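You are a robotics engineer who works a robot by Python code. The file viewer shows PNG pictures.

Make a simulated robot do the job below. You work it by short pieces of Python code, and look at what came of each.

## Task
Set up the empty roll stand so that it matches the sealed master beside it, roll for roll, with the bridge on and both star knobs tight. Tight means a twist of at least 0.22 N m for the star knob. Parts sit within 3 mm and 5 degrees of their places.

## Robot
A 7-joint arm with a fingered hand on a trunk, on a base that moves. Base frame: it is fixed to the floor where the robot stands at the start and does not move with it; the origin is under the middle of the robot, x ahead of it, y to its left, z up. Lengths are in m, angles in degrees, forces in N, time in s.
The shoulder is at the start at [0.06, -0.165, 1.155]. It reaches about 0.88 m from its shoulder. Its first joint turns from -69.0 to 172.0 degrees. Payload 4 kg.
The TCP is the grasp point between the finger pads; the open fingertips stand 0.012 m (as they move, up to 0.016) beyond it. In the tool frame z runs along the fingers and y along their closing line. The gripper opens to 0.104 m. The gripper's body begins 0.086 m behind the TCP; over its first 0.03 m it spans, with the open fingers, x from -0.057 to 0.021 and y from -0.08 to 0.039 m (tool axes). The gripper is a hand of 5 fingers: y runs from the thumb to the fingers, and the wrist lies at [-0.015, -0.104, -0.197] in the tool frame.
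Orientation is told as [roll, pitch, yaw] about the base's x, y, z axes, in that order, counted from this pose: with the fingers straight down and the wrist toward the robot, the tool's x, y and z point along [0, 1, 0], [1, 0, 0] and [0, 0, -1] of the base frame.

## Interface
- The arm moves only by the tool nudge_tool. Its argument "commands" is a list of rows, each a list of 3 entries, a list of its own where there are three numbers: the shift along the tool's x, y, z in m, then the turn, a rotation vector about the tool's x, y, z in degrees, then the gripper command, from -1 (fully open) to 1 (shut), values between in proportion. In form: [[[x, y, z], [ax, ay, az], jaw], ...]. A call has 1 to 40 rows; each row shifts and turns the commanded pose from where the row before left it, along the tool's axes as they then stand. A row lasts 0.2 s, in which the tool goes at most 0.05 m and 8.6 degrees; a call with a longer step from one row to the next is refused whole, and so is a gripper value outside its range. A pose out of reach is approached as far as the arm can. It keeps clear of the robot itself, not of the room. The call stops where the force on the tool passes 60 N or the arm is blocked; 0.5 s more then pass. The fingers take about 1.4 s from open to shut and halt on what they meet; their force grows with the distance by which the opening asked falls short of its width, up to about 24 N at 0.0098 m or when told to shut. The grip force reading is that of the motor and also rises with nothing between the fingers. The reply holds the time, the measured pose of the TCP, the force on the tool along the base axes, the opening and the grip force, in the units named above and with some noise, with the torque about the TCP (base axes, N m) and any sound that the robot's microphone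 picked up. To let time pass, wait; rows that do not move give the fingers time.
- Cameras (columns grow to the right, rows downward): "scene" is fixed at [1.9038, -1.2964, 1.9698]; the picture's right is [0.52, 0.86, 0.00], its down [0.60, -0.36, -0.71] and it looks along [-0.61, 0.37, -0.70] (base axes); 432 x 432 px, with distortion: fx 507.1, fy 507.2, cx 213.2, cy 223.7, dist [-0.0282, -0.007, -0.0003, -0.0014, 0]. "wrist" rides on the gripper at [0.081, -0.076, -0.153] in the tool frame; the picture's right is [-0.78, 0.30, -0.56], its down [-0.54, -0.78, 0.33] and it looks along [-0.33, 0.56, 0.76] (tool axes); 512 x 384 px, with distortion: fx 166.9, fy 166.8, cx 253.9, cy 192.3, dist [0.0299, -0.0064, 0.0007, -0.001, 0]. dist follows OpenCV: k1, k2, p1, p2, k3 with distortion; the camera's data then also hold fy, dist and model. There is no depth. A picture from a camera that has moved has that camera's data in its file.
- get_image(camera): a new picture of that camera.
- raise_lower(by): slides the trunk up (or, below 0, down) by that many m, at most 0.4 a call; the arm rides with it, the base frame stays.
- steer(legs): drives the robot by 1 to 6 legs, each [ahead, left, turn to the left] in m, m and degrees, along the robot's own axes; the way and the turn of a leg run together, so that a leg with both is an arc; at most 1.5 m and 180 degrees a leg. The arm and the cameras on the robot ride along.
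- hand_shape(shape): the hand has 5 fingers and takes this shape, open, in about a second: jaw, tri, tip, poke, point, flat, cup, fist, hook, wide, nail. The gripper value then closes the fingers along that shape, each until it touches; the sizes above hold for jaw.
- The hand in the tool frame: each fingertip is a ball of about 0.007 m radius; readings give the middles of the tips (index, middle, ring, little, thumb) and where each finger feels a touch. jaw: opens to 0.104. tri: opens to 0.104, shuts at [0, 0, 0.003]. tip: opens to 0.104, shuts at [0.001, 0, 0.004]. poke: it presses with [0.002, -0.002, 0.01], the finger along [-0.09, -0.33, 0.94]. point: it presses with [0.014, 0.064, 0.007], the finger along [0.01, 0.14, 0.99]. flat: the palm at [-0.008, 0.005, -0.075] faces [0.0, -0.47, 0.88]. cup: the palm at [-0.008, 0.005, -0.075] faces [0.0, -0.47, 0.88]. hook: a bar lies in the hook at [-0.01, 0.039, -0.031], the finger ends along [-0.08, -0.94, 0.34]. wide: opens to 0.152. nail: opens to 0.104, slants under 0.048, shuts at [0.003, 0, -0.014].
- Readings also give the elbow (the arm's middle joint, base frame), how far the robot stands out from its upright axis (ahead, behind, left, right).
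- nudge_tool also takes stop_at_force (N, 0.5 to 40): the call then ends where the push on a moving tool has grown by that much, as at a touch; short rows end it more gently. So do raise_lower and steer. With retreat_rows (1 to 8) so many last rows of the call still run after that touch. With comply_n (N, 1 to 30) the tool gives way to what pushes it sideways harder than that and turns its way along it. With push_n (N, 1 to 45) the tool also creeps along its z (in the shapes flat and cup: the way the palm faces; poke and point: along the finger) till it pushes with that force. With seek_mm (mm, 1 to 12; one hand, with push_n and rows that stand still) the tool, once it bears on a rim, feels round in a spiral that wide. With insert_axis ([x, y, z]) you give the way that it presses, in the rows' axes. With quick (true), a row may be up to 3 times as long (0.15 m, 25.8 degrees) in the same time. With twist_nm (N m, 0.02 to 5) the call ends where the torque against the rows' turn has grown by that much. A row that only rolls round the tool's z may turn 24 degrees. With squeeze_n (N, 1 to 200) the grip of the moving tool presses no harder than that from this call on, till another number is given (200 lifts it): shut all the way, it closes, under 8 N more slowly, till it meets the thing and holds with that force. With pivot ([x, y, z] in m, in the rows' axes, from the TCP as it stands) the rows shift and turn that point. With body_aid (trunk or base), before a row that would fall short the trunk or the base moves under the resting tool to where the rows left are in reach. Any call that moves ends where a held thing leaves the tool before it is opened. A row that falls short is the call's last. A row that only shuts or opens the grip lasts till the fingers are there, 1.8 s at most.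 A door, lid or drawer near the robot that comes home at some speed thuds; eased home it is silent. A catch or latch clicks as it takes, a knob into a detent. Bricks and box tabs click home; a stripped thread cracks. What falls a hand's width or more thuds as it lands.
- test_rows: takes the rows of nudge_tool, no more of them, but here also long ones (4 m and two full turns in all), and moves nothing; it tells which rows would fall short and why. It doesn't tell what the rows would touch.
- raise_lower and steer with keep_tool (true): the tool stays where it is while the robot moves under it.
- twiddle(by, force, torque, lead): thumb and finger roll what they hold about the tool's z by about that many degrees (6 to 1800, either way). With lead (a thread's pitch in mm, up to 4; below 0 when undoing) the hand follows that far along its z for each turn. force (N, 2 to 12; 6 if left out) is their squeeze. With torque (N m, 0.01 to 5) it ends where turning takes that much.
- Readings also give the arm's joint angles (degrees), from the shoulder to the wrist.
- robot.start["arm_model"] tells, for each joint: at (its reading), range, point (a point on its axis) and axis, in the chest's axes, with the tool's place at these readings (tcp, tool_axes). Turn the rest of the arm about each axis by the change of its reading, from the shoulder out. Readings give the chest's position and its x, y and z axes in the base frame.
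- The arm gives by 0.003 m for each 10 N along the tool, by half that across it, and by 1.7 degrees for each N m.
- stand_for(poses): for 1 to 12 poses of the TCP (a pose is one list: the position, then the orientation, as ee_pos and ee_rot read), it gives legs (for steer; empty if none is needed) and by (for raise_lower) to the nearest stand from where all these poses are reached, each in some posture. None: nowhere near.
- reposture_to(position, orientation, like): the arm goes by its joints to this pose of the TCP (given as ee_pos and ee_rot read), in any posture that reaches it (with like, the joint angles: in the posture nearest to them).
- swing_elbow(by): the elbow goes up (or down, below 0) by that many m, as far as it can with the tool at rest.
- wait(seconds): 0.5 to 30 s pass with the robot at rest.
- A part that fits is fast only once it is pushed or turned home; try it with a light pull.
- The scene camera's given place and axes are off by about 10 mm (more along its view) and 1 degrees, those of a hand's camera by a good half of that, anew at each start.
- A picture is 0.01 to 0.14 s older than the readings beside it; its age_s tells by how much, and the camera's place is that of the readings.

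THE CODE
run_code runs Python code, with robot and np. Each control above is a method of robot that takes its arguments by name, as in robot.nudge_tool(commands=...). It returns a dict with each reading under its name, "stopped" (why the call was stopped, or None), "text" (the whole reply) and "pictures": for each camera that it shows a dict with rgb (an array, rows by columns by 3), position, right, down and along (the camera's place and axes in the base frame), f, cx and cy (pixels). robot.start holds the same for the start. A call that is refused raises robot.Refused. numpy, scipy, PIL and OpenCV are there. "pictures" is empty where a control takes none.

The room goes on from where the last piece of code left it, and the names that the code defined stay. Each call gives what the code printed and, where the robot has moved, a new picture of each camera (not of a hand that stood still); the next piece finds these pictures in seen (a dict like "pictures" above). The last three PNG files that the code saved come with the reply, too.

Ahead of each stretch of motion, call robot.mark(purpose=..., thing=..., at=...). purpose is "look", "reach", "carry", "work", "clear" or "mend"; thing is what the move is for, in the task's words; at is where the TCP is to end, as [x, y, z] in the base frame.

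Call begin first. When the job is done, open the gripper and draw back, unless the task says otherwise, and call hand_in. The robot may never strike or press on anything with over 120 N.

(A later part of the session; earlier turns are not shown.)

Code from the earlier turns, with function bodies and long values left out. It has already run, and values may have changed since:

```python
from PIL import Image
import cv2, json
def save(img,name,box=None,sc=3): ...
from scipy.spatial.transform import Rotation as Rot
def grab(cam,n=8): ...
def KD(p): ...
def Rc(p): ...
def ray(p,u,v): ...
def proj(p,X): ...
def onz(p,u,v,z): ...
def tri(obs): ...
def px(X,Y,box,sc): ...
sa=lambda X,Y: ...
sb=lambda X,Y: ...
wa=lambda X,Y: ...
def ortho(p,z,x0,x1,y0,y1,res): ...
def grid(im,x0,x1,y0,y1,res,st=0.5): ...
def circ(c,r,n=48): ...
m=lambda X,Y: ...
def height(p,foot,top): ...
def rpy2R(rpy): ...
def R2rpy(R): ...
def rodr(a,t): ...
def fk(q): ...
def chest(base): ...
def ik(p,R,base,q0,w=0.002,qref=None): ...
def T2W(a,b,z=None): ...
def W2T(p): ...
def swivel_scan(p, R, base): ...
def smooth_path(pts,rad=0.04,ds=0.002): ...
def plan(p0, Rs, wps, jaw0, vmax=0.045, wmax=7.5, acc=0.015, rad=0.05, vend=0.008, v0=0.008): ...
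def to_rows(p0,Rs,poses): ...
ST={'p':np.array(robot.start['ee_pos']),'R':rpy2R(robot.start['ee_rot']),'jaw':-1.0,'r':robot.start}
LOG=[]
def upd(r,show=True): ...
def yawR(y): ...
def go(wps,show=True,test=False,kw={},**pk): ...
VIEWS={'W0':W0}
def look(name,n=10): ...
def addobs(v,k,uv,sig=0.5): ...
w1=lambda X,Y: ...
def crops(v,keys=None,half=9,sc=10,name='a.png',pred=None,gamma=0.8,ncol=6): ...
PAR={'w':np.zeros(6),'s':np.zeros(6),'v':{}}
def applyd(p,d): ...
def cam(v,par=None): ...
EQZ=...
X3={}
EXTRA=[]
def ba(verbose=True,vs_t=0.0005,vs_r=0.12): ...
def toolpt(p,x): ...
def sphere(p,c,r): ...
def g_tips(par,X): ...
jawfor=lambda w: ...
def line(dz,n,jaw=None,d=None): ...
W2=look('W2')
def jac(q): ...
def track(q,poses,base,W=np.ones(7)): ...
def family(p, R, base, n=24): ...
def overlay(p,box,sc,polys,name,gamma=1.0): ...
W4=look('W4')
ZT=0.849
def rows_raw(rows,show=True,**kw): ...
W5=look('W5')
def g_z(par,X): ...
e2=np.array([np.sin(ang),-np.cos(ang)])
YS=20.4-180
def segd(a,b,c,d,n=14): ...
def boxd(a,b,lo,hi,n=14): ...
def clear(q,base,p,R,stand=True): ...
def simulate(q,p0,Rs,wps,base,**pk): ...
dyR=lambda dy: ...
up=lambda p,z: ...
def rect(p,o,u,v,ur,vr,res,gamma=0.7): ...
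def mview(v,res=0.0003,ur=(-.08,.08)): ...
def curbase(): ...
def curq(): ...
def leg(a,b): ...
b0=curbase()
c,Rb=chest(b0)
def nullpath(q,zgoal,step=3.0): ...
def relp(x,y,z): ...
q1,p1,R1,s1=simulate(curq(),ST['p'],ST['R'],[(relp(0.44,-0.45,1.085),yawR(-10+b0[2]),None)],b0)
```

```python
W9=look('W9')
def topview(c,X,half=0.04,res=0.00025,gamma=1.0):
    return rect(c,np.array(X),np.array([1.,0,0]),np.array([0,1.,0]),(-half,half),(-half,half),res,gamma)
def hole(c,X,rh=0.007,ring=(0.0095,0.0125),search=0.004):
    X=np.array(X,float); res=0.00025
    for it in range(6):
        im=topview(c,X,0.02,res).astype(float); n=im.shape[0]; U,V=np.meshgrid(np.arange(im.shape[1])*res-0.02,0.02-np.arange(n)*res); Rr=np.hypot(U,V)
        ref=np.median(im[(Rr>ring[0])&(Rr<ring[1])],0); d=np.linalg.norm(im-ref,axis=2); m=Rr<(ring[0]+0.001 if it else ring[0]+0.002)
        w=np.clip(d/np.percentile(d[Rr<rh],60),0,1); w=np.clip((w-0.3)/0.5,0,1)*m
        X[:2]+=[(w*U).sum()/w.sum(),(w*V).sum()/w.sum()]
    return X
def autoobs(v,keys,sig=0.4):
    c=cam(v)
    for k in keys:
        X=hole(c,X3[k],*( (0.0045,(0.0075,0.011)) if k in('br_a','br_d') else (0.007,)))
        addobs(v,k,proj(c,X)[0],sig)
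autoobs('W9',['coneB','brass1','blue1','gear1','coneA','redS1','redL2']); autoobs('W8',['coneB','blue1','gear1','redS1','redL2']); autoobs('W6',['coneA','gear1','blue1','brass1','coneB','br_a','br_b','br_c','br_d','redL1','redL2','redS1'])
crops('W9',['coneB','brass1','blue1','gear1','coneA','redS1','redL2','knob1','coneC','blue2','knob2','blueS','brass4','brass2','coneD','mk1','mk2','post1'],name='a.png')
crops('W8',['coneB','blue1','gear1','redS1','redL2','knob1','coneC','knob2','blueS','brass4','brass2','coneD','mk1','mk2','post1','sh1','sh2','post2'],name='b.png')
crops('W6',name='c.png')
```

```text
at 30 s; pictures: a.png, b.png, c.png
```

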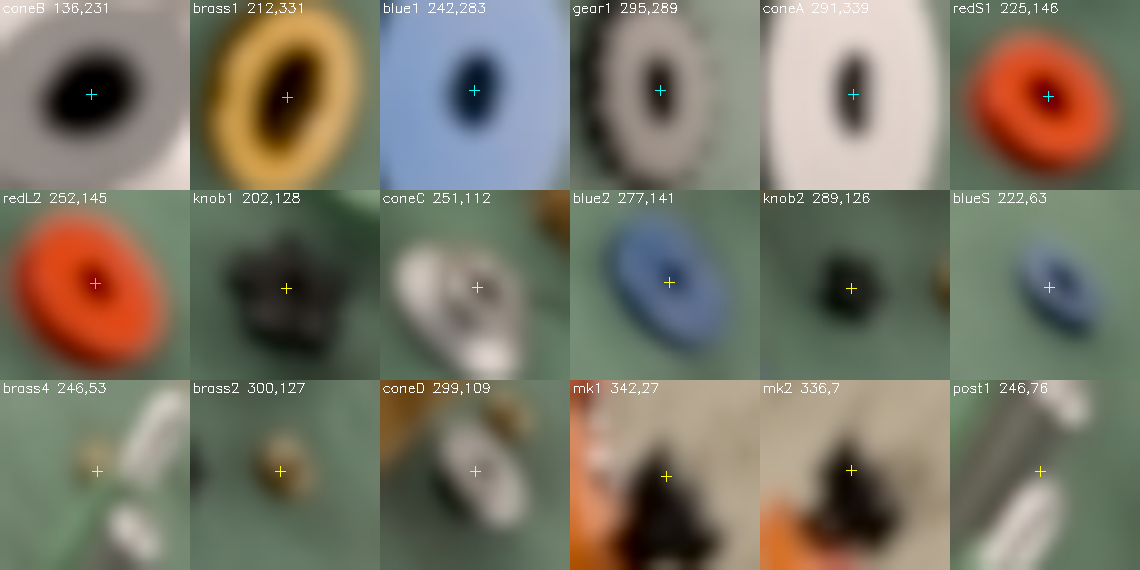

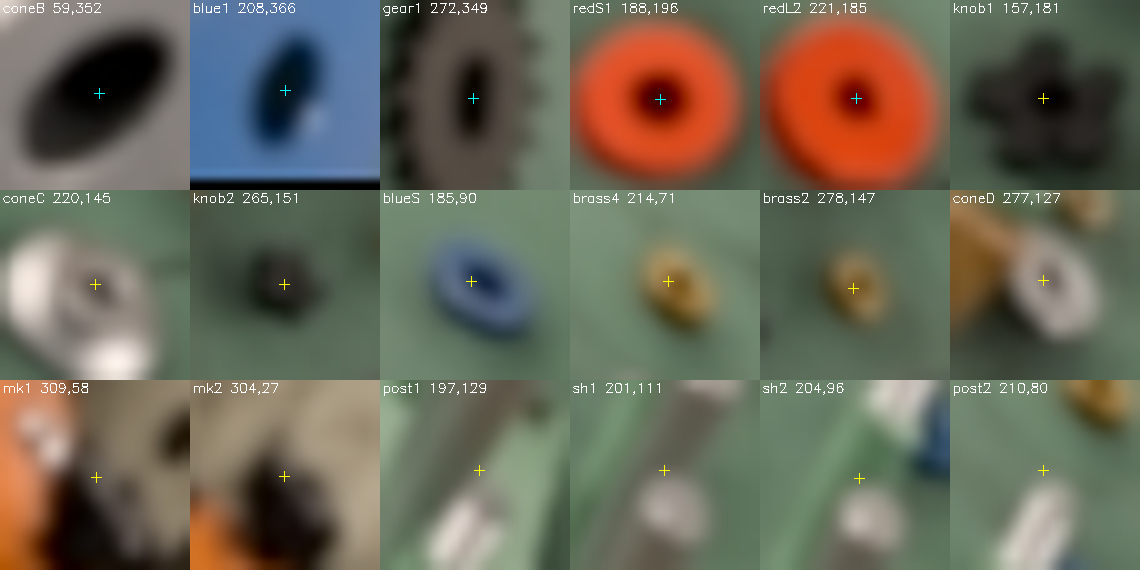

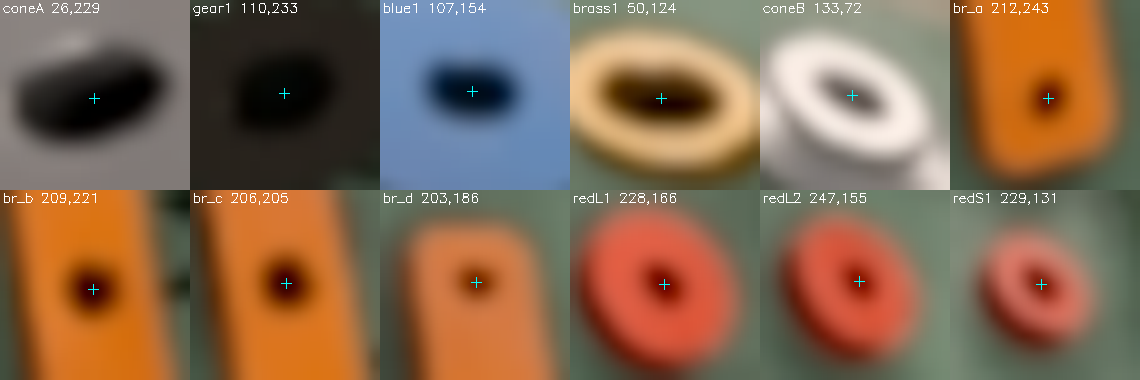

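```python
def tile(v,k,X,Y,x0,y0,sig=0.5): addobs(v,k,px(X%190,Y%190,(x0,y0),10),sig)
tile('W8','knob1',1049,98,157,181,.6);tile('W8','coneC',102,291,220,145);tile('W8','blueS',485,282,185,90);tile('W8','brass4',679,284,214,71);tile('W8','brass2',858,286,278,147);tile('W8','coneD',1051,281,277,127);tile('W8','knob2',289,283,265,151,.8)
tile('W8','sh1',676,503,201,111,.7);tile('W8','sh2',874,513,204,96,.7);tile('W8','post1',482,499,197,129,.8);tile('W8','post2',1052,494,210,80,.8)
tile('W9','coneC',484,284,251,112);tile('W9','blue2',673,278,277,141);tile('W9','blueS',1062,282,222,63);tile('W9','brass2',286,464,300,127);tile('W9','coneD',483,468,299,109)
addobs('S0','brass4',sa(410,820),.5)
sX=ba()
robot.mark(purpose='carry',thing='gear',at=[1.173,-0.688,1.055])
b1=(*T2W(0.908,0.10),YS+90)
lg=leg(curbase()[:3],b1); print(lg)
r=upd(robot.steer(legs=[lg])); b=curbase(); print(b,W2T(b),W2T(ST['p']))
print(simulate(curq(),ST['p'],ST['R'],[(up(X3['sh1'],1.075),dyR(40),None),(up(X3['sh1'],1.05),None,None)],b,rad=0.02)[3])
```

```text
cost 56.42131278303295 n 198
w [-0.1415 -1.2343 -8.2434] [ 0.1772  0.1587 -0.0972] +- [0.7656 0.9183 1.3401] [0.0958 0.0899 0.1189]
s [ 2.8226 -3.9278 15.4802] [-0.6036  1.5738 -0.3332]
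blue1 [ 0.8331 -0.2879  0.8585] [1.1 1.1 0.9] W1:0.1 W9:0.0 W8:0.0 W6:0.2 S0:0.1 W2:0.2 W0:0.2
blue2 [ 0.9355 -0.7969  0.8585] [1.3 1.5 1. ] W1:0.7 W9:0.3 S0:0.0 W2:0.3 W0:0.1
blueS [ 1.2913 -0.8859  0.8576] [1.7 2.6 2.1] W9:0.1 W8:0.1 S0:0.4 W0:0.5
br_a [ 0.6789 -0.5771  0.8609] [0.9 1.1 1.1] W4:0.1 W6:0.1 S0:0.2 W0:0.5
br_b [ 0.7332 -0.5565  0.8609] [1.  1.1 1.1] W6:0.2 W3:0.1 S0:0.0 W0:0.3
br_c [ 0.7773 -0.539   0.8609] [1. 1. 1.] W1:0.2 W6:0.1 S0:0.1 W2:0.1 W0:0.2
br_d [ 0.8314 -0.5181  0.861 ] [1.2 1.  1.1] W1:0.0 W6:0.1 S0:0.2 W2:0.1 W0:0.2
brass1 [ 0.854  -0.1868  0.8598] [1.3 1.2 1.3] W9:0.0 W6:0.0 S0:0.2 W0:0.2
brass2 [ 0.8726 -1.0192  0.8593] [1.5 1.8 1.5] W1:0.4 W9:0.3 W8:0.2 S0:0.3 W0:0.9
brass3 [ 0.9252 -1.2147  0.8599] [2.2 2.2 1.8] W1:0.2 S0:0.1 W0:0.3
brass4 [ 1.285  -1.0931  0.8602] [1.9 2.3 2.3] W8:0.1 S0:0.1
coneA [ 0.6549 -0.2506  0.8703] [1.2 1.2 1. ] W9:0.3 W6:0.1 S0:0.4 W0:0.1
coneB [ 1.0908 -0.2516  0.8702] [1.3 1.1 1. ] W9:0.1 W8:0.0 W6:0.3 S0:0.1 W0:0.7
coneC [ 1.087  -0.7806  0.8702] [1.2 1.5 1.1] W1:0.1 W9:0.4 W8:0.1 S0:0.2 W2:0.1 W0:0.7
coneD [ 0.9255 -1.1187  0.8704] [1.6 2.  1.1] W1:0.0 W9:0.1 W8:0.2 S0:0.1 W0:0.2
corner [ 0.4727 -0.2429  0.8477] [2.7 2.2 1.6] S0:0.5 W0:0.3
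corner2 [ 1.0767 -0.0186  0.8477] [3.9 3.  1.6] S0:0.7 W0:0.5
gear1 [ 0.6684 -0.3556  0.8604] [0.9 1.  0.7] W1:0.1 W9:0.1 W8:0.2 W6:0.2 S0:0.2 W2:0.1 W0:0.3
gear2 [ 0.6422 -0.4766  0.8603] [1.1 1.1 0.8] W1:0.1 S0:0.3 W0:0.5
knob1 [ 1.1557 -0.552   0.8674] [1.6 1.6 1.8] W1:0.5 W8:0.2 S0:0.5 W0:0.9
knob2 [ 0.9278 -0.9253  0.8674] [2.6 3.6 1.8] W1:0.5 W8:0.1 W2:0.6 W0:0.3
mk1 [ 1.0537 -0.9094  1.182 ] [3.6 2.5 2.4] S0:0.4 W0:1.3
mk2 [ 1.1098 -1.0629  1.182 ] [3.5 2.4 2.4] S0:0.2 W0:0.9
post1 [ 1.1486 -0.6291  1.0238] [1.5 1.3 1.2] W1:0.3 W8:0.7 S0:0.1 W2:0.1 W0:0.3
post2 [ 1.207  -0.7822  1.0238] [1.6 1.7 1.2] W1:0.2 W8:0.2 S0:0.2 W2:0.2 W0:0.5
redL1 [ 0.9284 -0.5846  0.8645] [1.3 1.1 1.1] W1:0.1 W6:0.0 S0:0.1 W2:0.1 W0:0.3
redL2 [ 1.0124 -0.6572  0.8645] [1.  1.1 1.1] W1:0.4 W9:0.1 W8:0.2 W6:0.1 S0:0.2 W2:0.1 W0:0.0
redS1 [ 1.0756 -0.5648  0.8652] [1.1 1.1 1.2] W1:0.3 W9:0.1 W8:0.1 W6:0.3 S0:0.7 W2:0.3 W0:0.4
sh1 [ 1.1696 -0.6838  1.0167] [1.4 1.4 1.2] W1:0.5 W8:0.5 S0:0.2 W2:0.3 W0:0.4
sh2 [ 1.1868 -0.7284  1.0166] [1.5 1.5 1.2] W1:0.2 W8:0.7 S0:0.4 W2:0.1 W0:0.6
[0.2968285874516113, -0.030430048522179256, 0.6694794538535831]
t 32.8 stop None p [1.0869, -0.5896, 1.0867] [0.1, 0.1, -79.8] F [0.3, -0.2, -1.9] M [0.0, 0.01, 0.01] w 0.0394 g 13.9 
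   q [4.7, 48.9, 31.4, 113.8, 49.6, -96.7, 6.8] elb [0.9899, -0.2541, 1.0735] {'touch': [[0.0074, 0.0246, 0.0043], [-0.0066, 0.0229, 0.0041], None, None, [-0.0012, -0.027, 0.0033]]}
(1.3573, -0.0213, np.float64(-69.73297949376744), 1.2895) [0.9067 0.0997] [0.4551 0.5381]
n8 q[  31   39   -4  100   13 -103   48] margin 9(j6) step 8 clear (np.float64(0.034), 'h6-sh2')
at 33 s; pictures: scene, wrist
```

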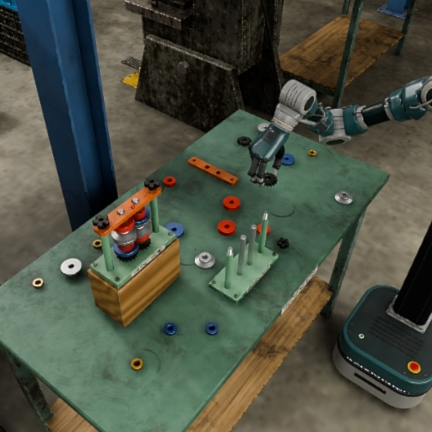

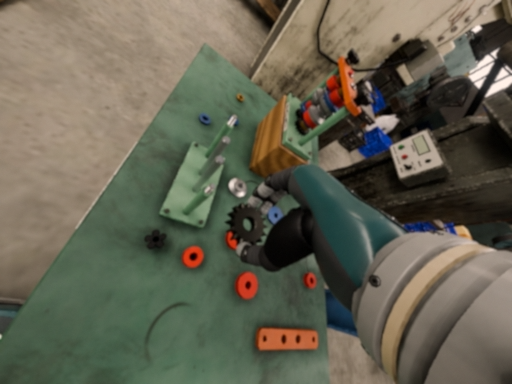

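```python
W10=look('W10')
robot.mark(purpose='carry',thing='gear',at=[1.187,-0.728,0.985])
r=go([(up(X3['sh2'],1.068),dyR(40),None)])
W11=look('W11',16)
ks=['post1','sh1','sh2','post2','knob1','redS1','redL1','redL2','coneC','blue2','redS2','br_a','br_b','br_c','br_d','blueS','blueS2','brass4']
autoobs('W10',['redS1','redL1','br_a','br_b','br_c','br_d','redS2','blueS'])
crops('W10',ks,name='a.png')
overlay(cam('W11'),(0,0,512,384),2.5,[X3[k][None] for k in X3],'b.png',0.8)
crops('W11',ks,name='c.png')
```

```text
t 34.9 stop None p [1.1867, -0.729, 1.068] [0.1, -0.2, -119.7] F [0.2, 0.0, -1.5] M [0.03, 0.02, 0.0] w 0.0394 g 14.3 
   q [41.2, 36.9, -9.8, 90.1, 10.5, -101.7, 46.3] elb [1.1052, -0.3857, 1.094] {'touch': [[0.0075, 0.0232, 0.0038], [-0.007, 0.0227, 0.0035], None, None, [-0.0014, -0.0272, 0.003]], "joints allow a turn about the tool's z of": [30.0, -140.0]}
at 35 s; pictures: scene, wrist, a.png, b.png, c.png
```

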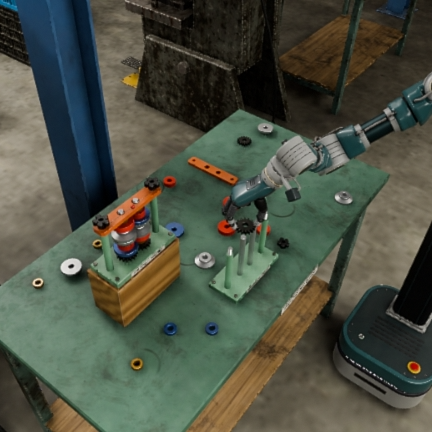

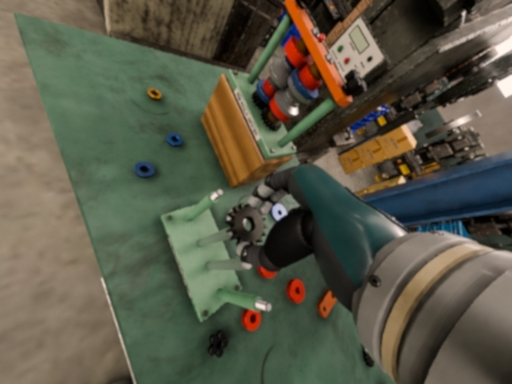

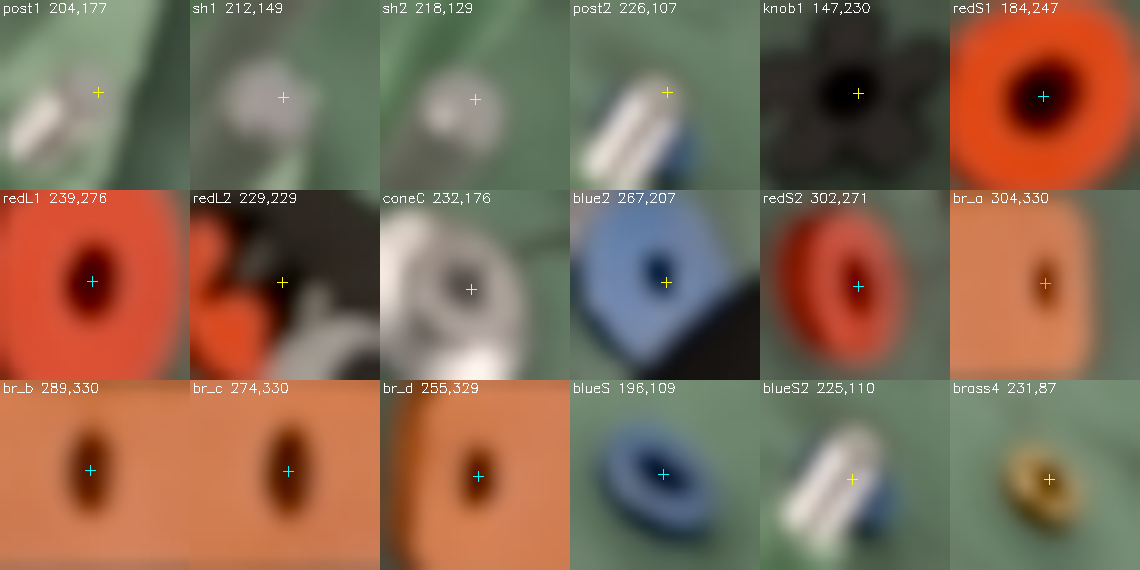

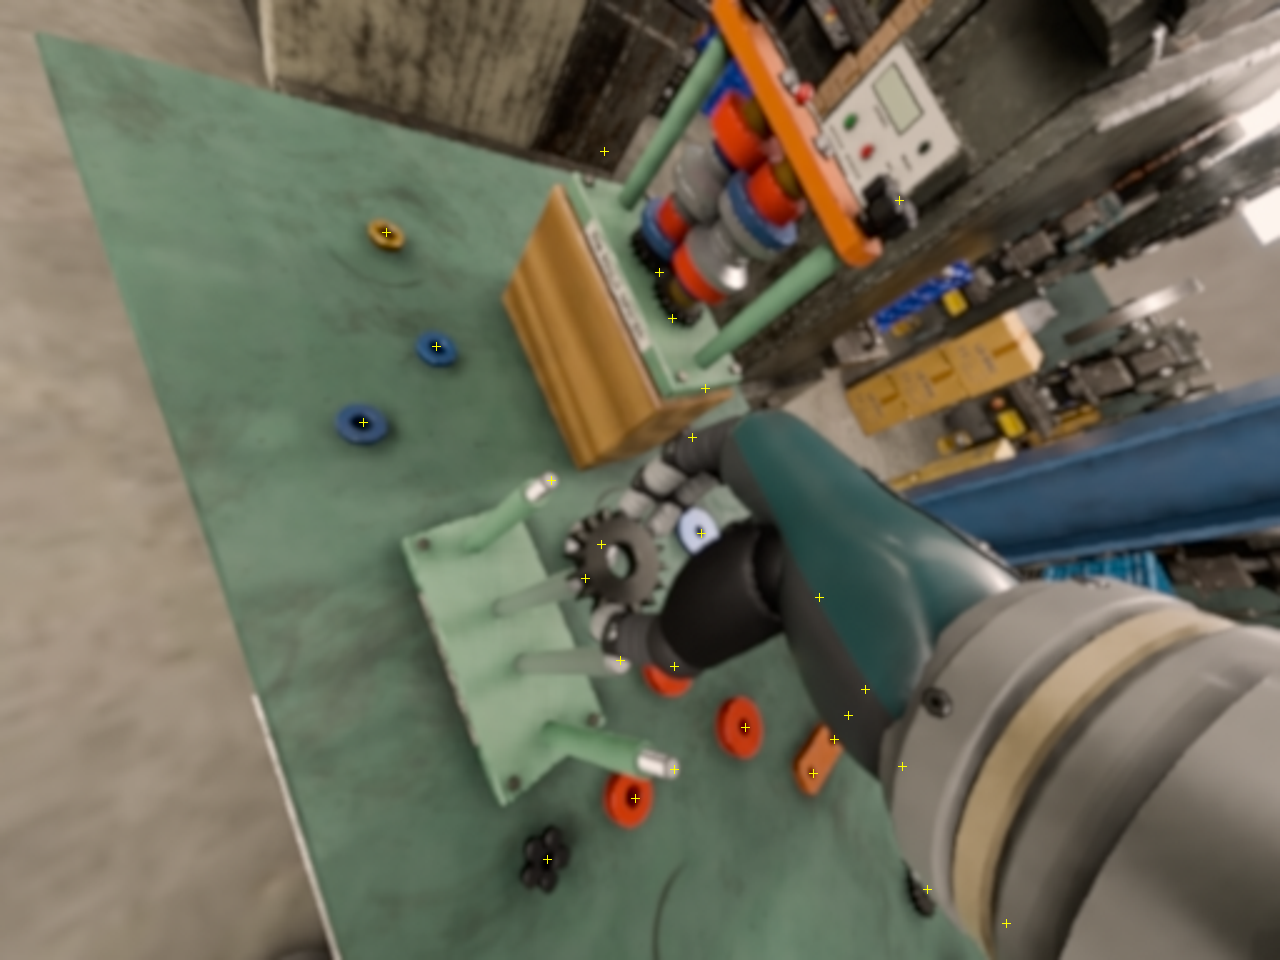

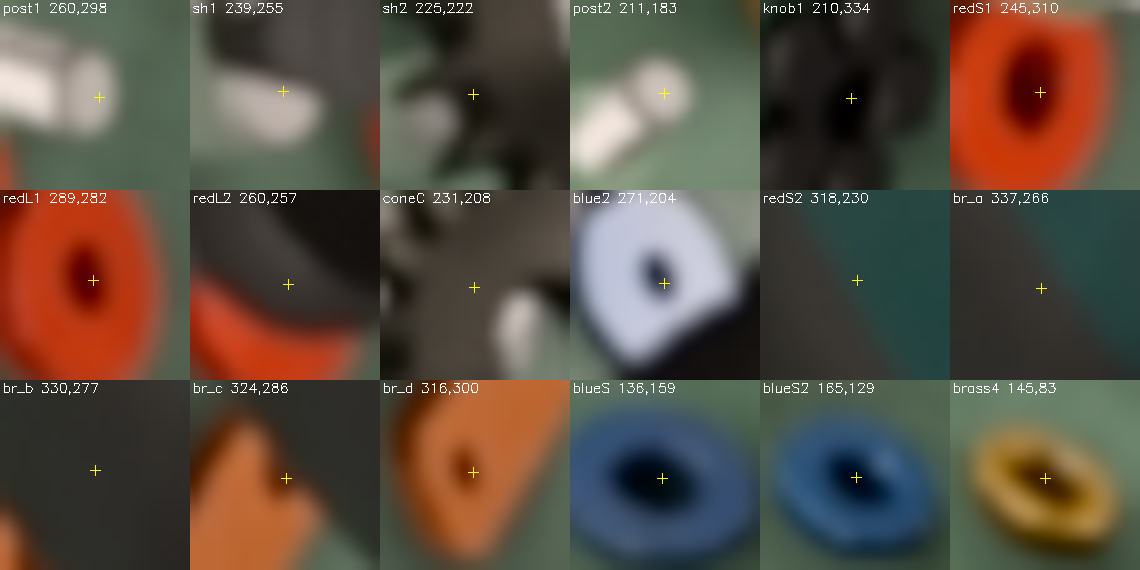

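```python
tile('W10','sh1',273,103,212,149,.6);tile('W10','sh2',466,107,218,129,.6);tile('W10','post1',88,92,204,177,.7);tile('W10','post2',660,92,226,107,.7);tile('W10','knob1',849,93,147,230);tile('W10','coneC',465,284,232,176);tile('W10','blue2',658,273,267,207);tile('W10','brass4',1044,478,231,87)
tile('W11','post1',93,94,260,298,.4);tile('W11','post2',661,90,211,183,.4);tile('W11','blue2',659,276,271,204,.4)
autoobs('W11',['redS1','redL1','blueS','blueS2','brass4','br_d']); addobs('S0','blueS2',sa(511,715),.5)
def g_stand(par,X):
    a,b,c_,d=[X[k][:2] for k in('post1','sh1','sh2','post2')]; u=(d-a)/np.linalg.norm(d-a)
    return np.r_[((a+d)-(b+c_))/2/0.0001,(u[0]*(c_-b)[1]-u[1]*(c_-b)[0])/0.0001]
EXTRA.append(g_stand); EQZ+=[('blueS','blueS2'),('redS1','redS2')]
sX=ba()
def cyl(c,x,r,z0,z1):
    d=np.array(x[:2])-c['position'][:2]; d/=np.linalg.norm(d); n=np.array([-d[1],d[0],0])
    return [np.linspace(up(x,z0)+s*r*n,up(x,z1)+s*r*n,8) for s in(1,-1)]+[circ(up(x,z1),r)]
def standpolys(c):
    o=[]
    for k in('sh1','sh2'): o+=cyl(c,X3[k],.006,ZT+.016,X3[k][2]-0.002)
    for k in('post1','post2'): o+=cyl(c,X3[k],.008,ZT+.016,X3[k][2]-.022)+cyl(c,X3[k],.004,X3[k][2]-.022,X3[k][2])
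    return o
overlay(cam('W11'),(155,175,285,330),7.5,standpolys(cam('W11')),'a.png',0.8)
overlay(cam('W10'),(155,105,275,235),8,standpolys(cam('W10')),'b.png',0.8)
MC=np.r_[(X3['mk1'][:2]+X3['mk2'][:2])/2,ZT+0.15+0.016]
def mfront(v,res=0.0002):
    im=rect(cam(v),MC,-np.r_[e2,0],np.array([0,0,1.]),(-.1,.1),(-.03,.17),res)
    for h in np.arange(0,.17,.01):
        y=int(round((.17-h)/res)); cv2.line(im,(0,y),(12,y),(255,255,0),1); cv2.putText(im,'%d'%round(h*1e3),(14,y+4),0,.4,(255,255,0))
    return im
Image.fromarray(mview('W11',0.0002,(-.09,.09))).save('c.png')
```

```text
cost 68.6563368959486 n 251
w [ 0.0707 -1.3115 -8.2852] [ 0.148   0.1531 -0.163 ] +- [0.7077 0.8677 1.2786] [0.0811 0.0788 0.099 ]
s [ 3.4697 -4.1412 15.0003] [-0.6254  1.5476 -0.3674]
blue1 [ 0.8329 -0.2879  0.8583] [1.1 1.  0.9] W1:0.1 W9:0.0 W8:0.0 W6:0.2 S0:0.1 W2:0.2 W0:0.1
blue2 [ 0.9365 -0.7981  0.8582] [1. 1. 1.] W10:0.4 W1:0.9 W9:0.1 W11:0.2 S0:0.3 W2:0.2 W0:0.2
blueS [ 1.2919 -0.8853  0.8567] [1.1 1.5 1.6] W10:0.3 W9:0.2 W8:0.3 W11:0.3 S0:0.2 W0:0.4
blueS2 [ 1.2383 -0.9757  0.8567] [1.2 1.5 1.6] W11:0.1 S0:0.1
br_a [ 0.679  -0.5778  0.8605] [0.8 0.9 1. ] W10:0.0 W4:0.1 W6:0.1 S0:0.2 W0:0.4
br_b [ 0.7334 -0.5569  0.8605] [0.8 0.9 1. ] W10:0.1 W6:0.2 W3:0.1 S0:0.1 W0:0.3
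br_c [ 0.7776 -0.5393  0.8604] [0.8 0.8 0.9] W10:0.1 W1:0.2 W6:0.0 S0:0.1 W2:0.1 W0:0.2
br_d [ 0.832  -0.5185  0.8604] [0.9 0.8 0.9] W10:0.1 W1:0.1 W6:0.2 W11:0.1 S0:0.4 W2:0.1 W0:0.2
brass1 [ 0.8537 -0.1868  0.8596] [1.3 1.1 1.3] W9:0.0 W6:0.1 S0:0.1 W0:0.2
brass2 [ 0.873  -1.0196  0.859 ] [1.4 1.6 1.5] W1:0.3 W9:0.3 W8:0.1 S0:0.3 W0:0.9
brass3 [ 0.9258 -1.2151  0.8597] [1.9 1.9 1.7] W1:0.2 S0:0.0 W0:0.3
brass4 [ 1.2848 -1.0927  0.8589] [1.3 1.8 1.7] W10:0.3 W8:0.3 W11:0.2 S0:0.1
coneA [ 0.6546 -0.2508  0.8701] [1.2 1.1 1. ] W9:0.2 W6:0.1 S0:0.3 W0:0.1
coneB [ 1.0907 -0.2514  0.87  ] [1.2 1.1 1. ] W9:0.1 W8:0.0 W6:0.3 S0:0.1 W0:0.8
coneC [ 1.0875 -0.7809  0.8699] [1.  1.1 1. ] W10:0.2 W1:0.1 W9:0.3 W8:0.2 S0:0.2 W2:0.1 W0:0.7
coneD [ 0.9259 -1.119   0.8702] [1.4 1.6 1.1] W1:0.1 W9:0.0 W8:0.1 S0:0.1 W0:0.3
corner [ 0.4725 -0.2431  0.8475] [2.7 2.2 1.6] S0:0.5 W0:0.3
corner2 [ 1.0764 -0.0188  0.8475] [3.9 3.  1.6] S0:0.7 W0:0.6
gear1 [ 0.6682 -0.3558  0.8603] [0.9 1.  0.6] W1:0.1 W9:0.0 W8:0.2 W6:0.2 S0:0.3 W2:0.1 W0:0.3
gear2 [ 0.6421 -0.4769  0.8602] [1.1 1.1 0.8] W1:0.1 S0:0.3 W0:0.5
knob1 [ 1.1556 -0.5516  0.8671] [1.1 1.1 1.7] W10:0.1 W1:0.6 W8:0.3 S0:0.4 W0:0.9
knob2 [ 0.9281 -0.9255  0.8671] [2.5 3.5 1.8] W1:0.4 W8:0.1 W2:0.6 W0:0.4
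mk1 [ 1.0539 -0.9095  1.1818] [3.5 2.3 2.4] S0:0.4 W0:1.4
mk2 [ 1.1101 -1.063   1.1818] [3.3 2.1 2.4] S0:0.2 W0:1.0
post1 [ 1.1486 -0.6289  1.0234] [0.9 0.8 1. ] W10:0.2 W1:0.3 W8:0.6 W11:0.1 S0:0.1 W2:0.1 W0:0.3
post2 [ 1.2071 -0.7823  1.0234] [0.9 0.9 1.1] W10:0.1 W1:0.1 W8:0.2 W11:0.2 S0:0.2 W2:0.3 W0:0.4
redL1 [ 0.929  -0.5849  0.864 ] [0.9 0.8 1. ] W10:0.0 W1:0.2 W6:0.1 W11:0.1 S0:0.2 W2:0.1 W0:0.3
redL2 [ 1.0126 -0.6573  0.864 ] [0.9 0.9 1. ] W1:0.3 W9:0.1 W8:0.2 W6:0.1 S0:0.2 W2:0.2 W0:0.0
redS1 [ 1.0762 -0.5652  0.8644] [0.9 0.8 1. ] W10:0.1 W1:0.3 W9:0.1 W8:0.2 W6:0.2 W11:0.2 S0:0.5 W2:0.5 W0:0.4
redS2 [ 0.7345 -0.7038  0.8644] [1.6 1.1 1.1] W10:0.2 S0:0.2
sh1 [ 1.1694 -0.6834  1.0161] [0.8 0.9 1.1] W10:0.4 W1:0.6 W8:0.2 S0:0.2 W2:0.3 W0:0.4
sh2 [ 1.1863 -0.7278  1.016 ] [0.9 1.  1.1] W10:0.5 W1:0.3 W8:0.3 S0:0.5 W2:0.1 W0:0.7
at 35 s; pictures: a.png, b.png, c.png
```

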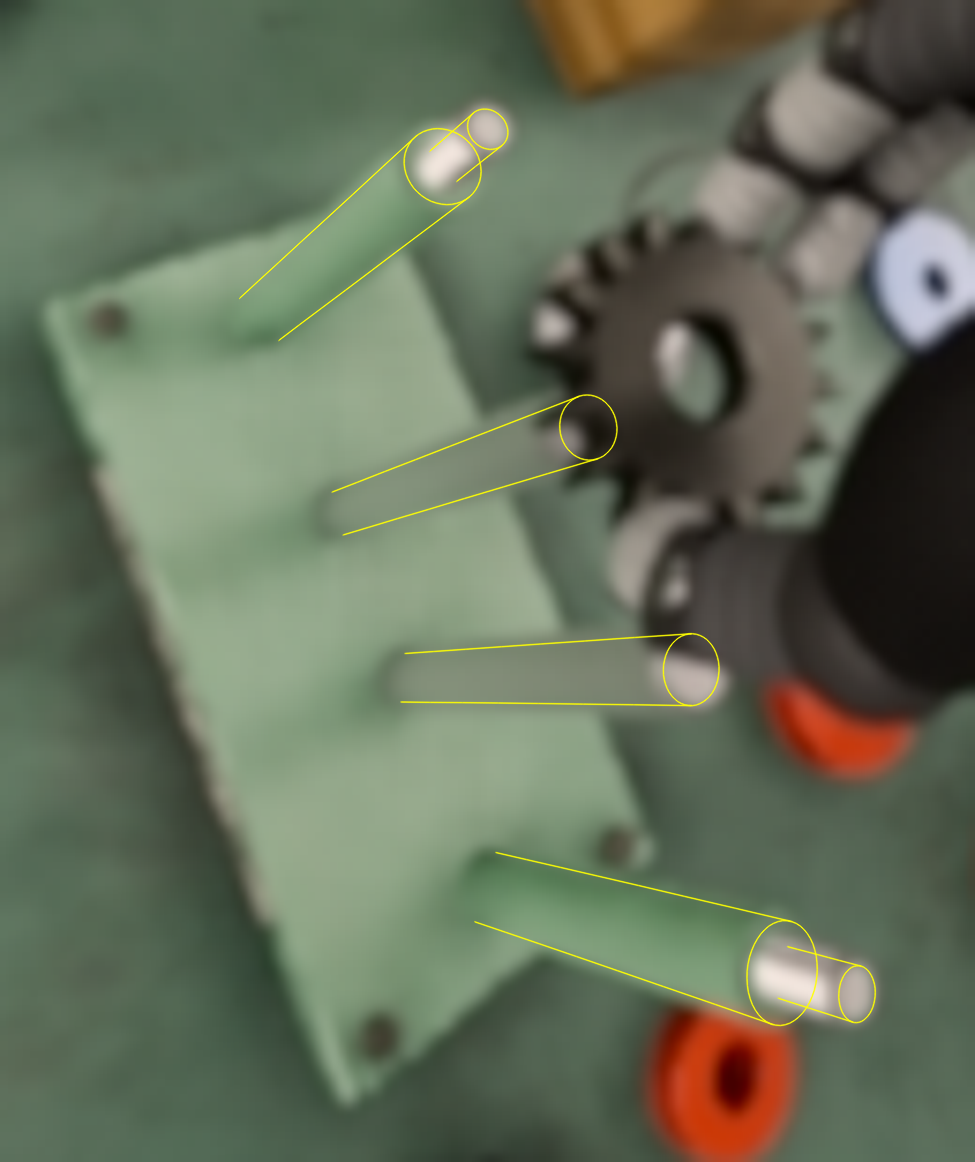

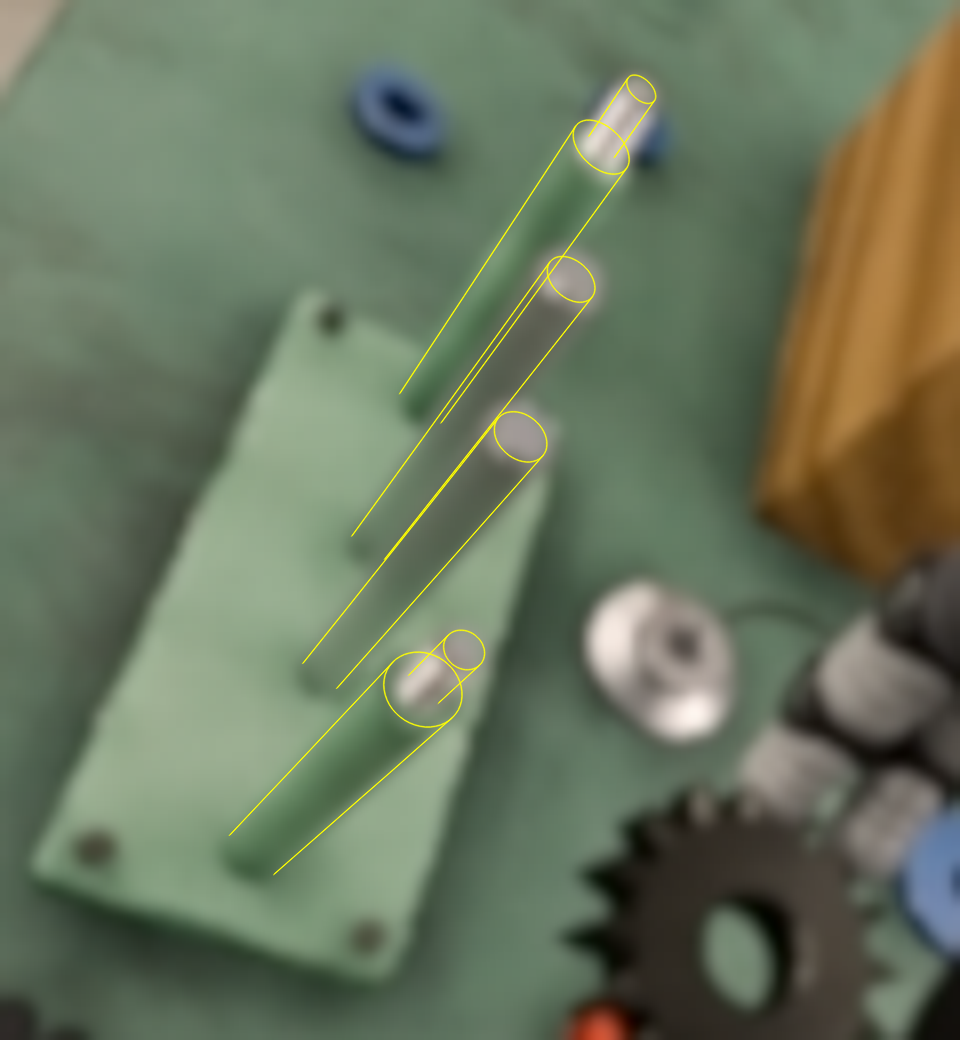

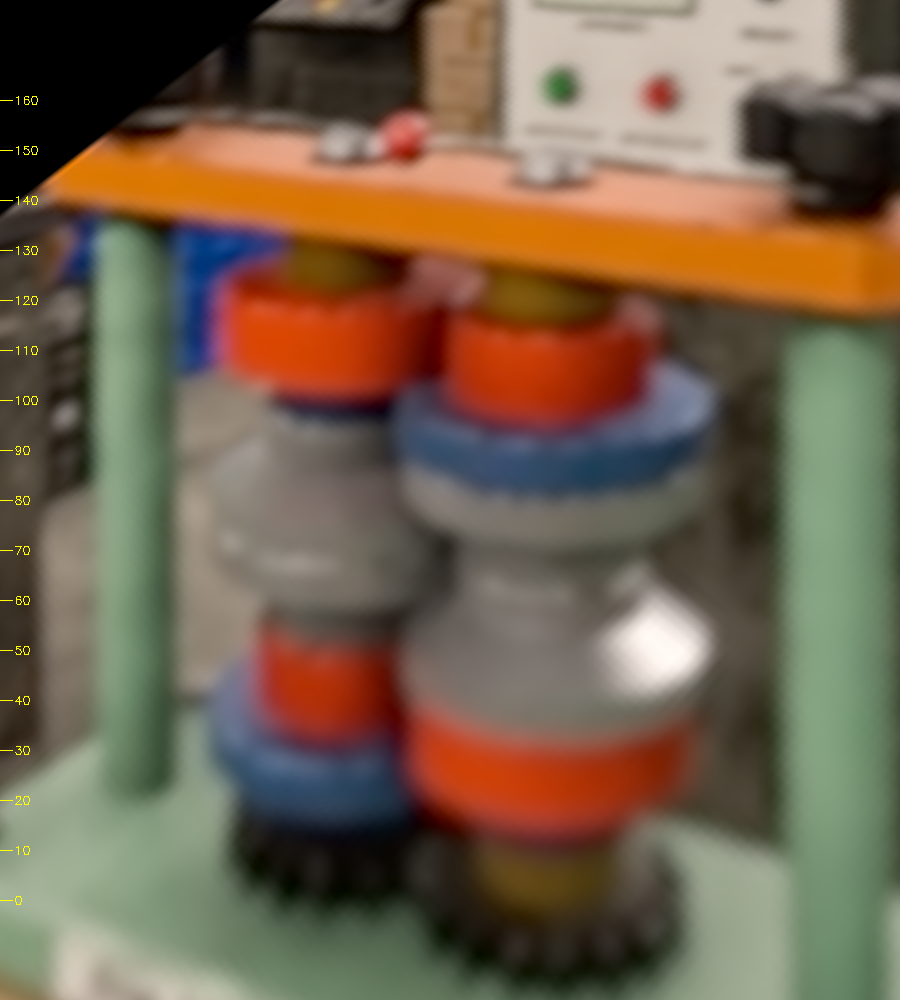

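```python
def handview(v,zt,half=0.04,res=0.0001,cen=(0,0),radii=(0.007,0.026),gamma=0.7,tips=True):
    p=VIEWS[v]; c=applyd(p,PAR['w']); R=p['R']
    im=rect(c,toolpt(p,(0,0,zt)),-R[:,0],R[:,1],(-half,half),(-half,half),res,gamma)   # right = -x tool, up = +y tool
    f=lambda x,y:(int(round((half-x)/res*8)),int(round((half-y)/res*8)))
    for r_ in radii: cv2.circle(im,f(*cen),int(r_/res*8),(255,255,0),1,cv2.LINE_AA,3)
    cv2.drawMarker(im,(int(half/res),int(half/res)),(0,255,255),cv2.MARKER_CROSS,15,1)
    if tips:
        for t in (p['read'].get('touch') or []):
            if t is not None: cv2.circle(im,f(t[0],t[1]),24,(255,0,255),-1,cv2.LINE_AA,3)
    return im
Image.fromarray(np.hstack([handview('W11',0.001),handview('W9',0.001)])).save('a.png')
Image.fromarray(np.hstack([handview('W5',0.001),handview('W10',0.013)])).save('b.png')
```

```text
at 35 s; pictures: a.png, b.png
```

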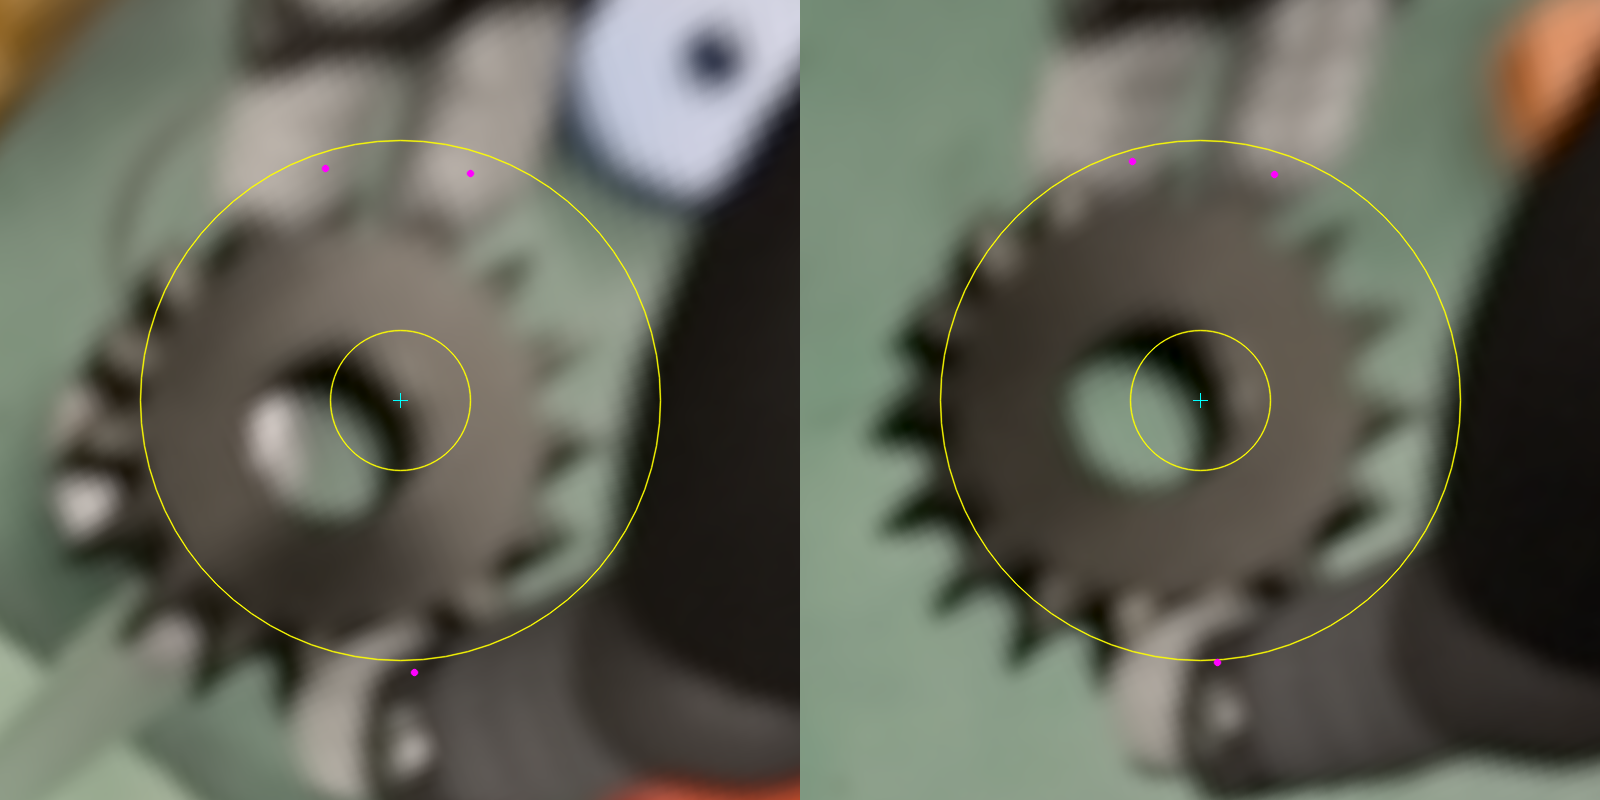

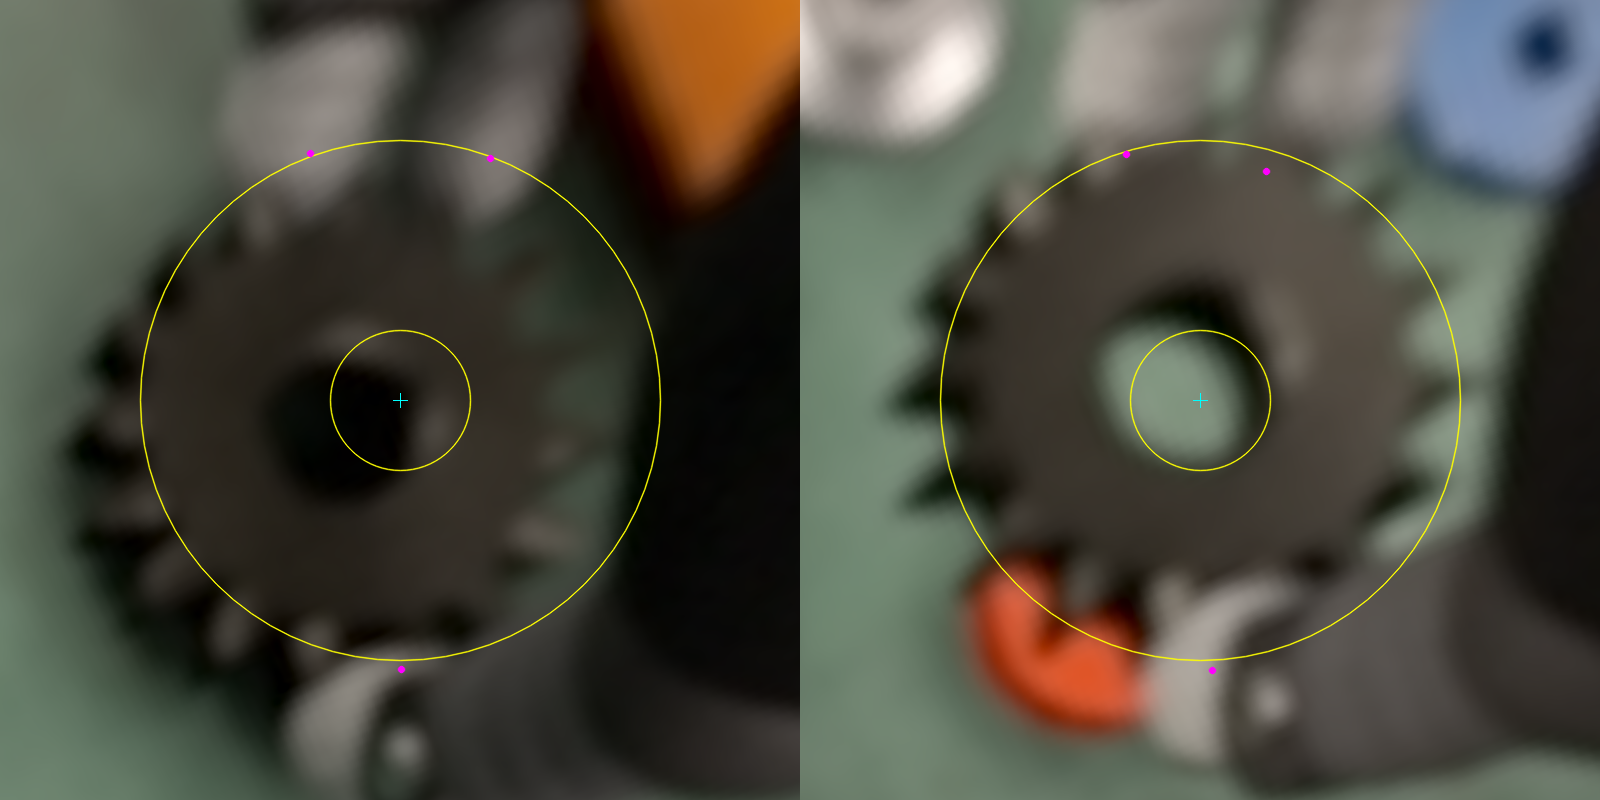

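```python
Rref=None
for v,p in VIEWS.items():
    if v[0]!='W': continue
    Rl=p['R'].T@Rc(p); 
    if Rref is None: Rref=Rl
    print(v,p['R'].T@(p['position']-p['tcp'])*1e3,Rot.from_matrix(Rref.T@Rl).as_rotvec(degrees=True),'| ba',PAR['v'].get(v,np.zeros(6))[:3]*1e3,np.degrees(PAR['v'].get(v,np.zeros(6))[3:]))
for i in range(3):
    p=robot.get_image(camera='wrist')['pictures']['wrist']; print(p['position'],p['along'],p['age_s'])
print(W11['position'],W11['along'])
Image.fromarray(np.hstack([overlay(VIEWS[v],(215,170,295,280),6,[],None,0.7) for v in('W9','W10','W11')])).save('a.png')
```

```text
W0 [  81.0674  -76.6676 -153.1252] [0. 0. 0.] | ba [ 0.1826 -0.0368 -0.0145] [0.0279 0.0835 0.1183]
W1 [  79.4537  -76.8564 -153.4553] [-0.0723 -0.1238  0.0254] | ba [ 0.1655 -0.2569  0.1831] [-0.0002  0.0408  0.0199]
W2 [  79.224   -74.5135 -154.5114] [ 0.0086 -0.1138  0.0812] | ba [-0.3225  0.369  -0.2528] [-0.0184 -0.017  -0.026 ]
W3 [  78.6224  -75.9035 -153.8809] [-0.0284 -0.0439  0.0618] | ba [-0.0907 -0.0621  0.0196] [ 0.017  -0.0242  0.0021]
W4 [  81.3257  -76.3646 -154.1695] [-0.2034  0.0372  0.1238] | ba [ 0.0764 -0.0075 -0.015 ] [ 0.0001  0.0167 -0.0079]
W5 [  81.5817  -76.8094 -152.9342] [-0.1873  0.0255  0.0908] | ba [0. 0. 0.] [0. 0. 0.]
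W6 [  80.0661  -77.2275 -152.335 ] [ 0.0339  0.0728 -0.0372] | ba [-0.0941 -0.0571 -0.1288] [-0.012  -0.0407 -0.0071]
W8 [  79.4869  -77.5938 -153.6084] [-0.0981  0.0728 -0.079 ] | ba [-0.1632 -0.1711  0.1582] [ 0.0936 -0.1037 -0.0077]
W9 [  80.0701  -75.0155 -153.2605] [ 0.0085 -0.0184  0.1021] | ba [-0.0495  0.0032  0.1385] [-0.025  -0.0479 -0.0552]
W10 [  81.9411  -76.4074 -152.9241] [-0.25   -0.0908  0.0745] | ba [ 0.3802 -0.0629 -0.0593] [-0.0323  0.0975 -0.0377]
W11 [  81.5579  -77.1482 -152.7281] [-0.1681 -0.0548  0.0308] | ba [ 0.0505  0.1152 -0.1882] [-0.0054  0.0261 -0.0176]
[ 1.2958 -0.7018  1.2206] [-0.5654 -0.3192 -0.7605] 0.036
[ 1.2958 -0.7018  1.2206] [-0.5654 -0.3192 -0.7605] 0.036
[ 1.2958 -0.7018  1.2206] [-0.5654 -0.3192 -0.7605] 0.036
[ 1.2958 -0.7018  1.2206] [-0.5654 -0.3192 -0.7605]
at 35 s; pictures: a.png
```

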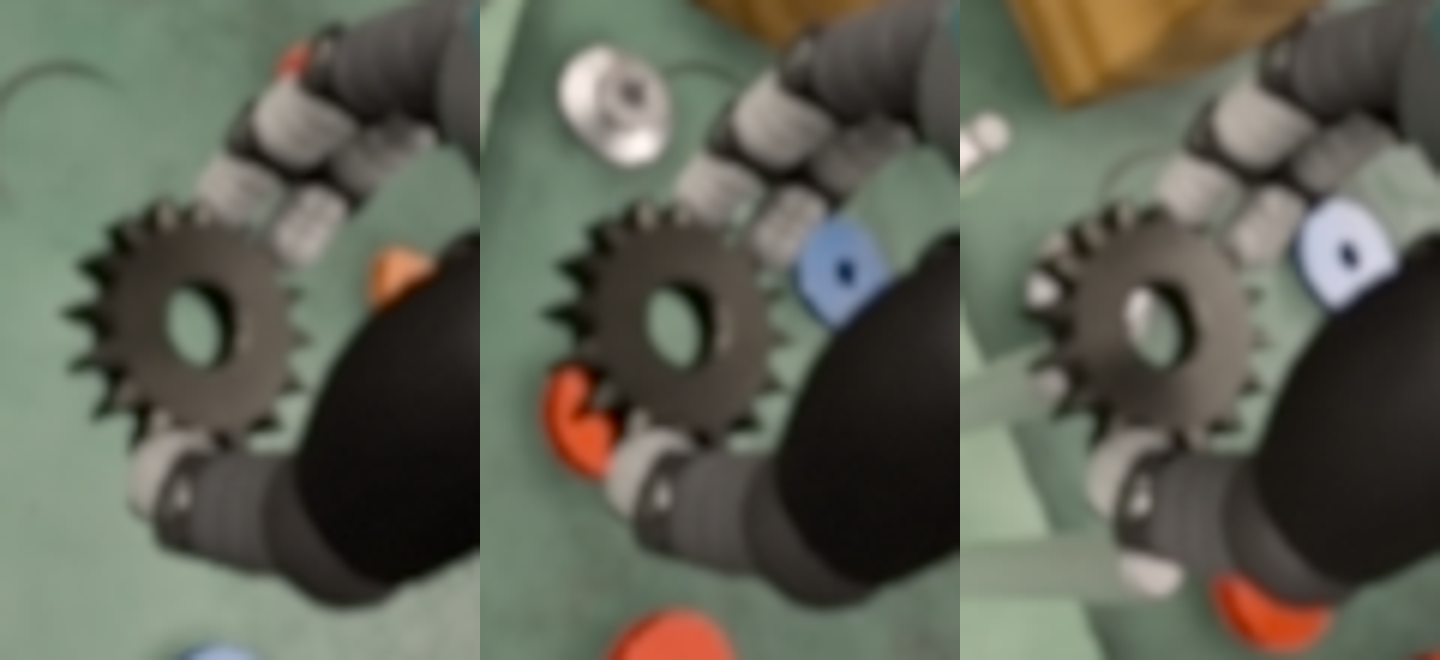

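```python
Wv=[p for v,p in VIEWS.items() if v[0]=='W']
RL=Rot.from_matrix([p['R'].T@Rc(p) for p in Wv]).mean().as_matrix(); TL=np.array([0.0807,-0.0763,-0.1533])
def tool_from(p):
    R=Rc(p)@RL.T; return p['position']-R@TL,R
for p in Wv: p['tcp_read']=p['tcp']; p['tcp'],p['R']=tool_from(p)
def sync():
    p=robot.get_image(camera='wrist')['pictures']['wrist']; ST['p'],ST['R']=tool_from(p)
_upd=upd
def upd(r,show=True):
    _upd(r,False); sync()
    if show: print('t',r['clock'],r['stopped'] or '','p',np.round(ST['p'],4),np.round(R2rpy(ST['R']),1),'F',r['wrist_force'],'M',r['wrist_torque'],'w',r['gripper_width'],'g',r['grasp_force'],'\n   q',r.get('joint angles'),{k:v for k,v in r.items() if k not in robot.start and k not in('pictures','text') and not k.startswith('stopped in') and not k.startswith('joints allow')})
    return r
def look(name,n=12):
    p=grab('wrist',n); p['tcp'],p['R']=tool_from(p); p['read']=LOG[-1]; VIEWS[name]=p; return p
sync(); print(ST['p'],R2rpy(ST['R'])); print(W4['tcp'],W5['tcp'],W2['tcp'])
sX=ba(False); print([X3[k] for k in('sh1','sh2','gear1')])
Image.fromarray(np.hstack([handview('W9',0.007,cen=(0.003,-0.001),radii=(.007,.0255)),handview('W9',0.001,cen=(0.003,-0.001),radii=(.007,.01,.02,.0255))])).save('a.png')
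```

```text
[ 1.188  -0.7284  1.0673] [   0.095    -0.1151 -119.7246]
[ 0.7112 -0.5032  0.8627] [ 0.7111 -0.5039  0.8612] [ 0.6457 -0.4826  0.8733]
cost 69.87844233205087 n 251
w [ 0.4908 -0.4746 -8.4188] [ 0.2005  0.1222 -0.2309] +- [0.7082 0.8682 1.2788] [0.0811 0.0788 0.099 ]
s [ 5.1128 -4.6534 15.1589] [-0.6332  1.4876 -0.435 ]
[array([ 1.169 , -0.6828,  1.0162]), array([ 1.1861, -0.7272,  1.0161]), array([ 0.6674, -0.3561,  0.8603])]
at 35 s; pictures: a.png
```

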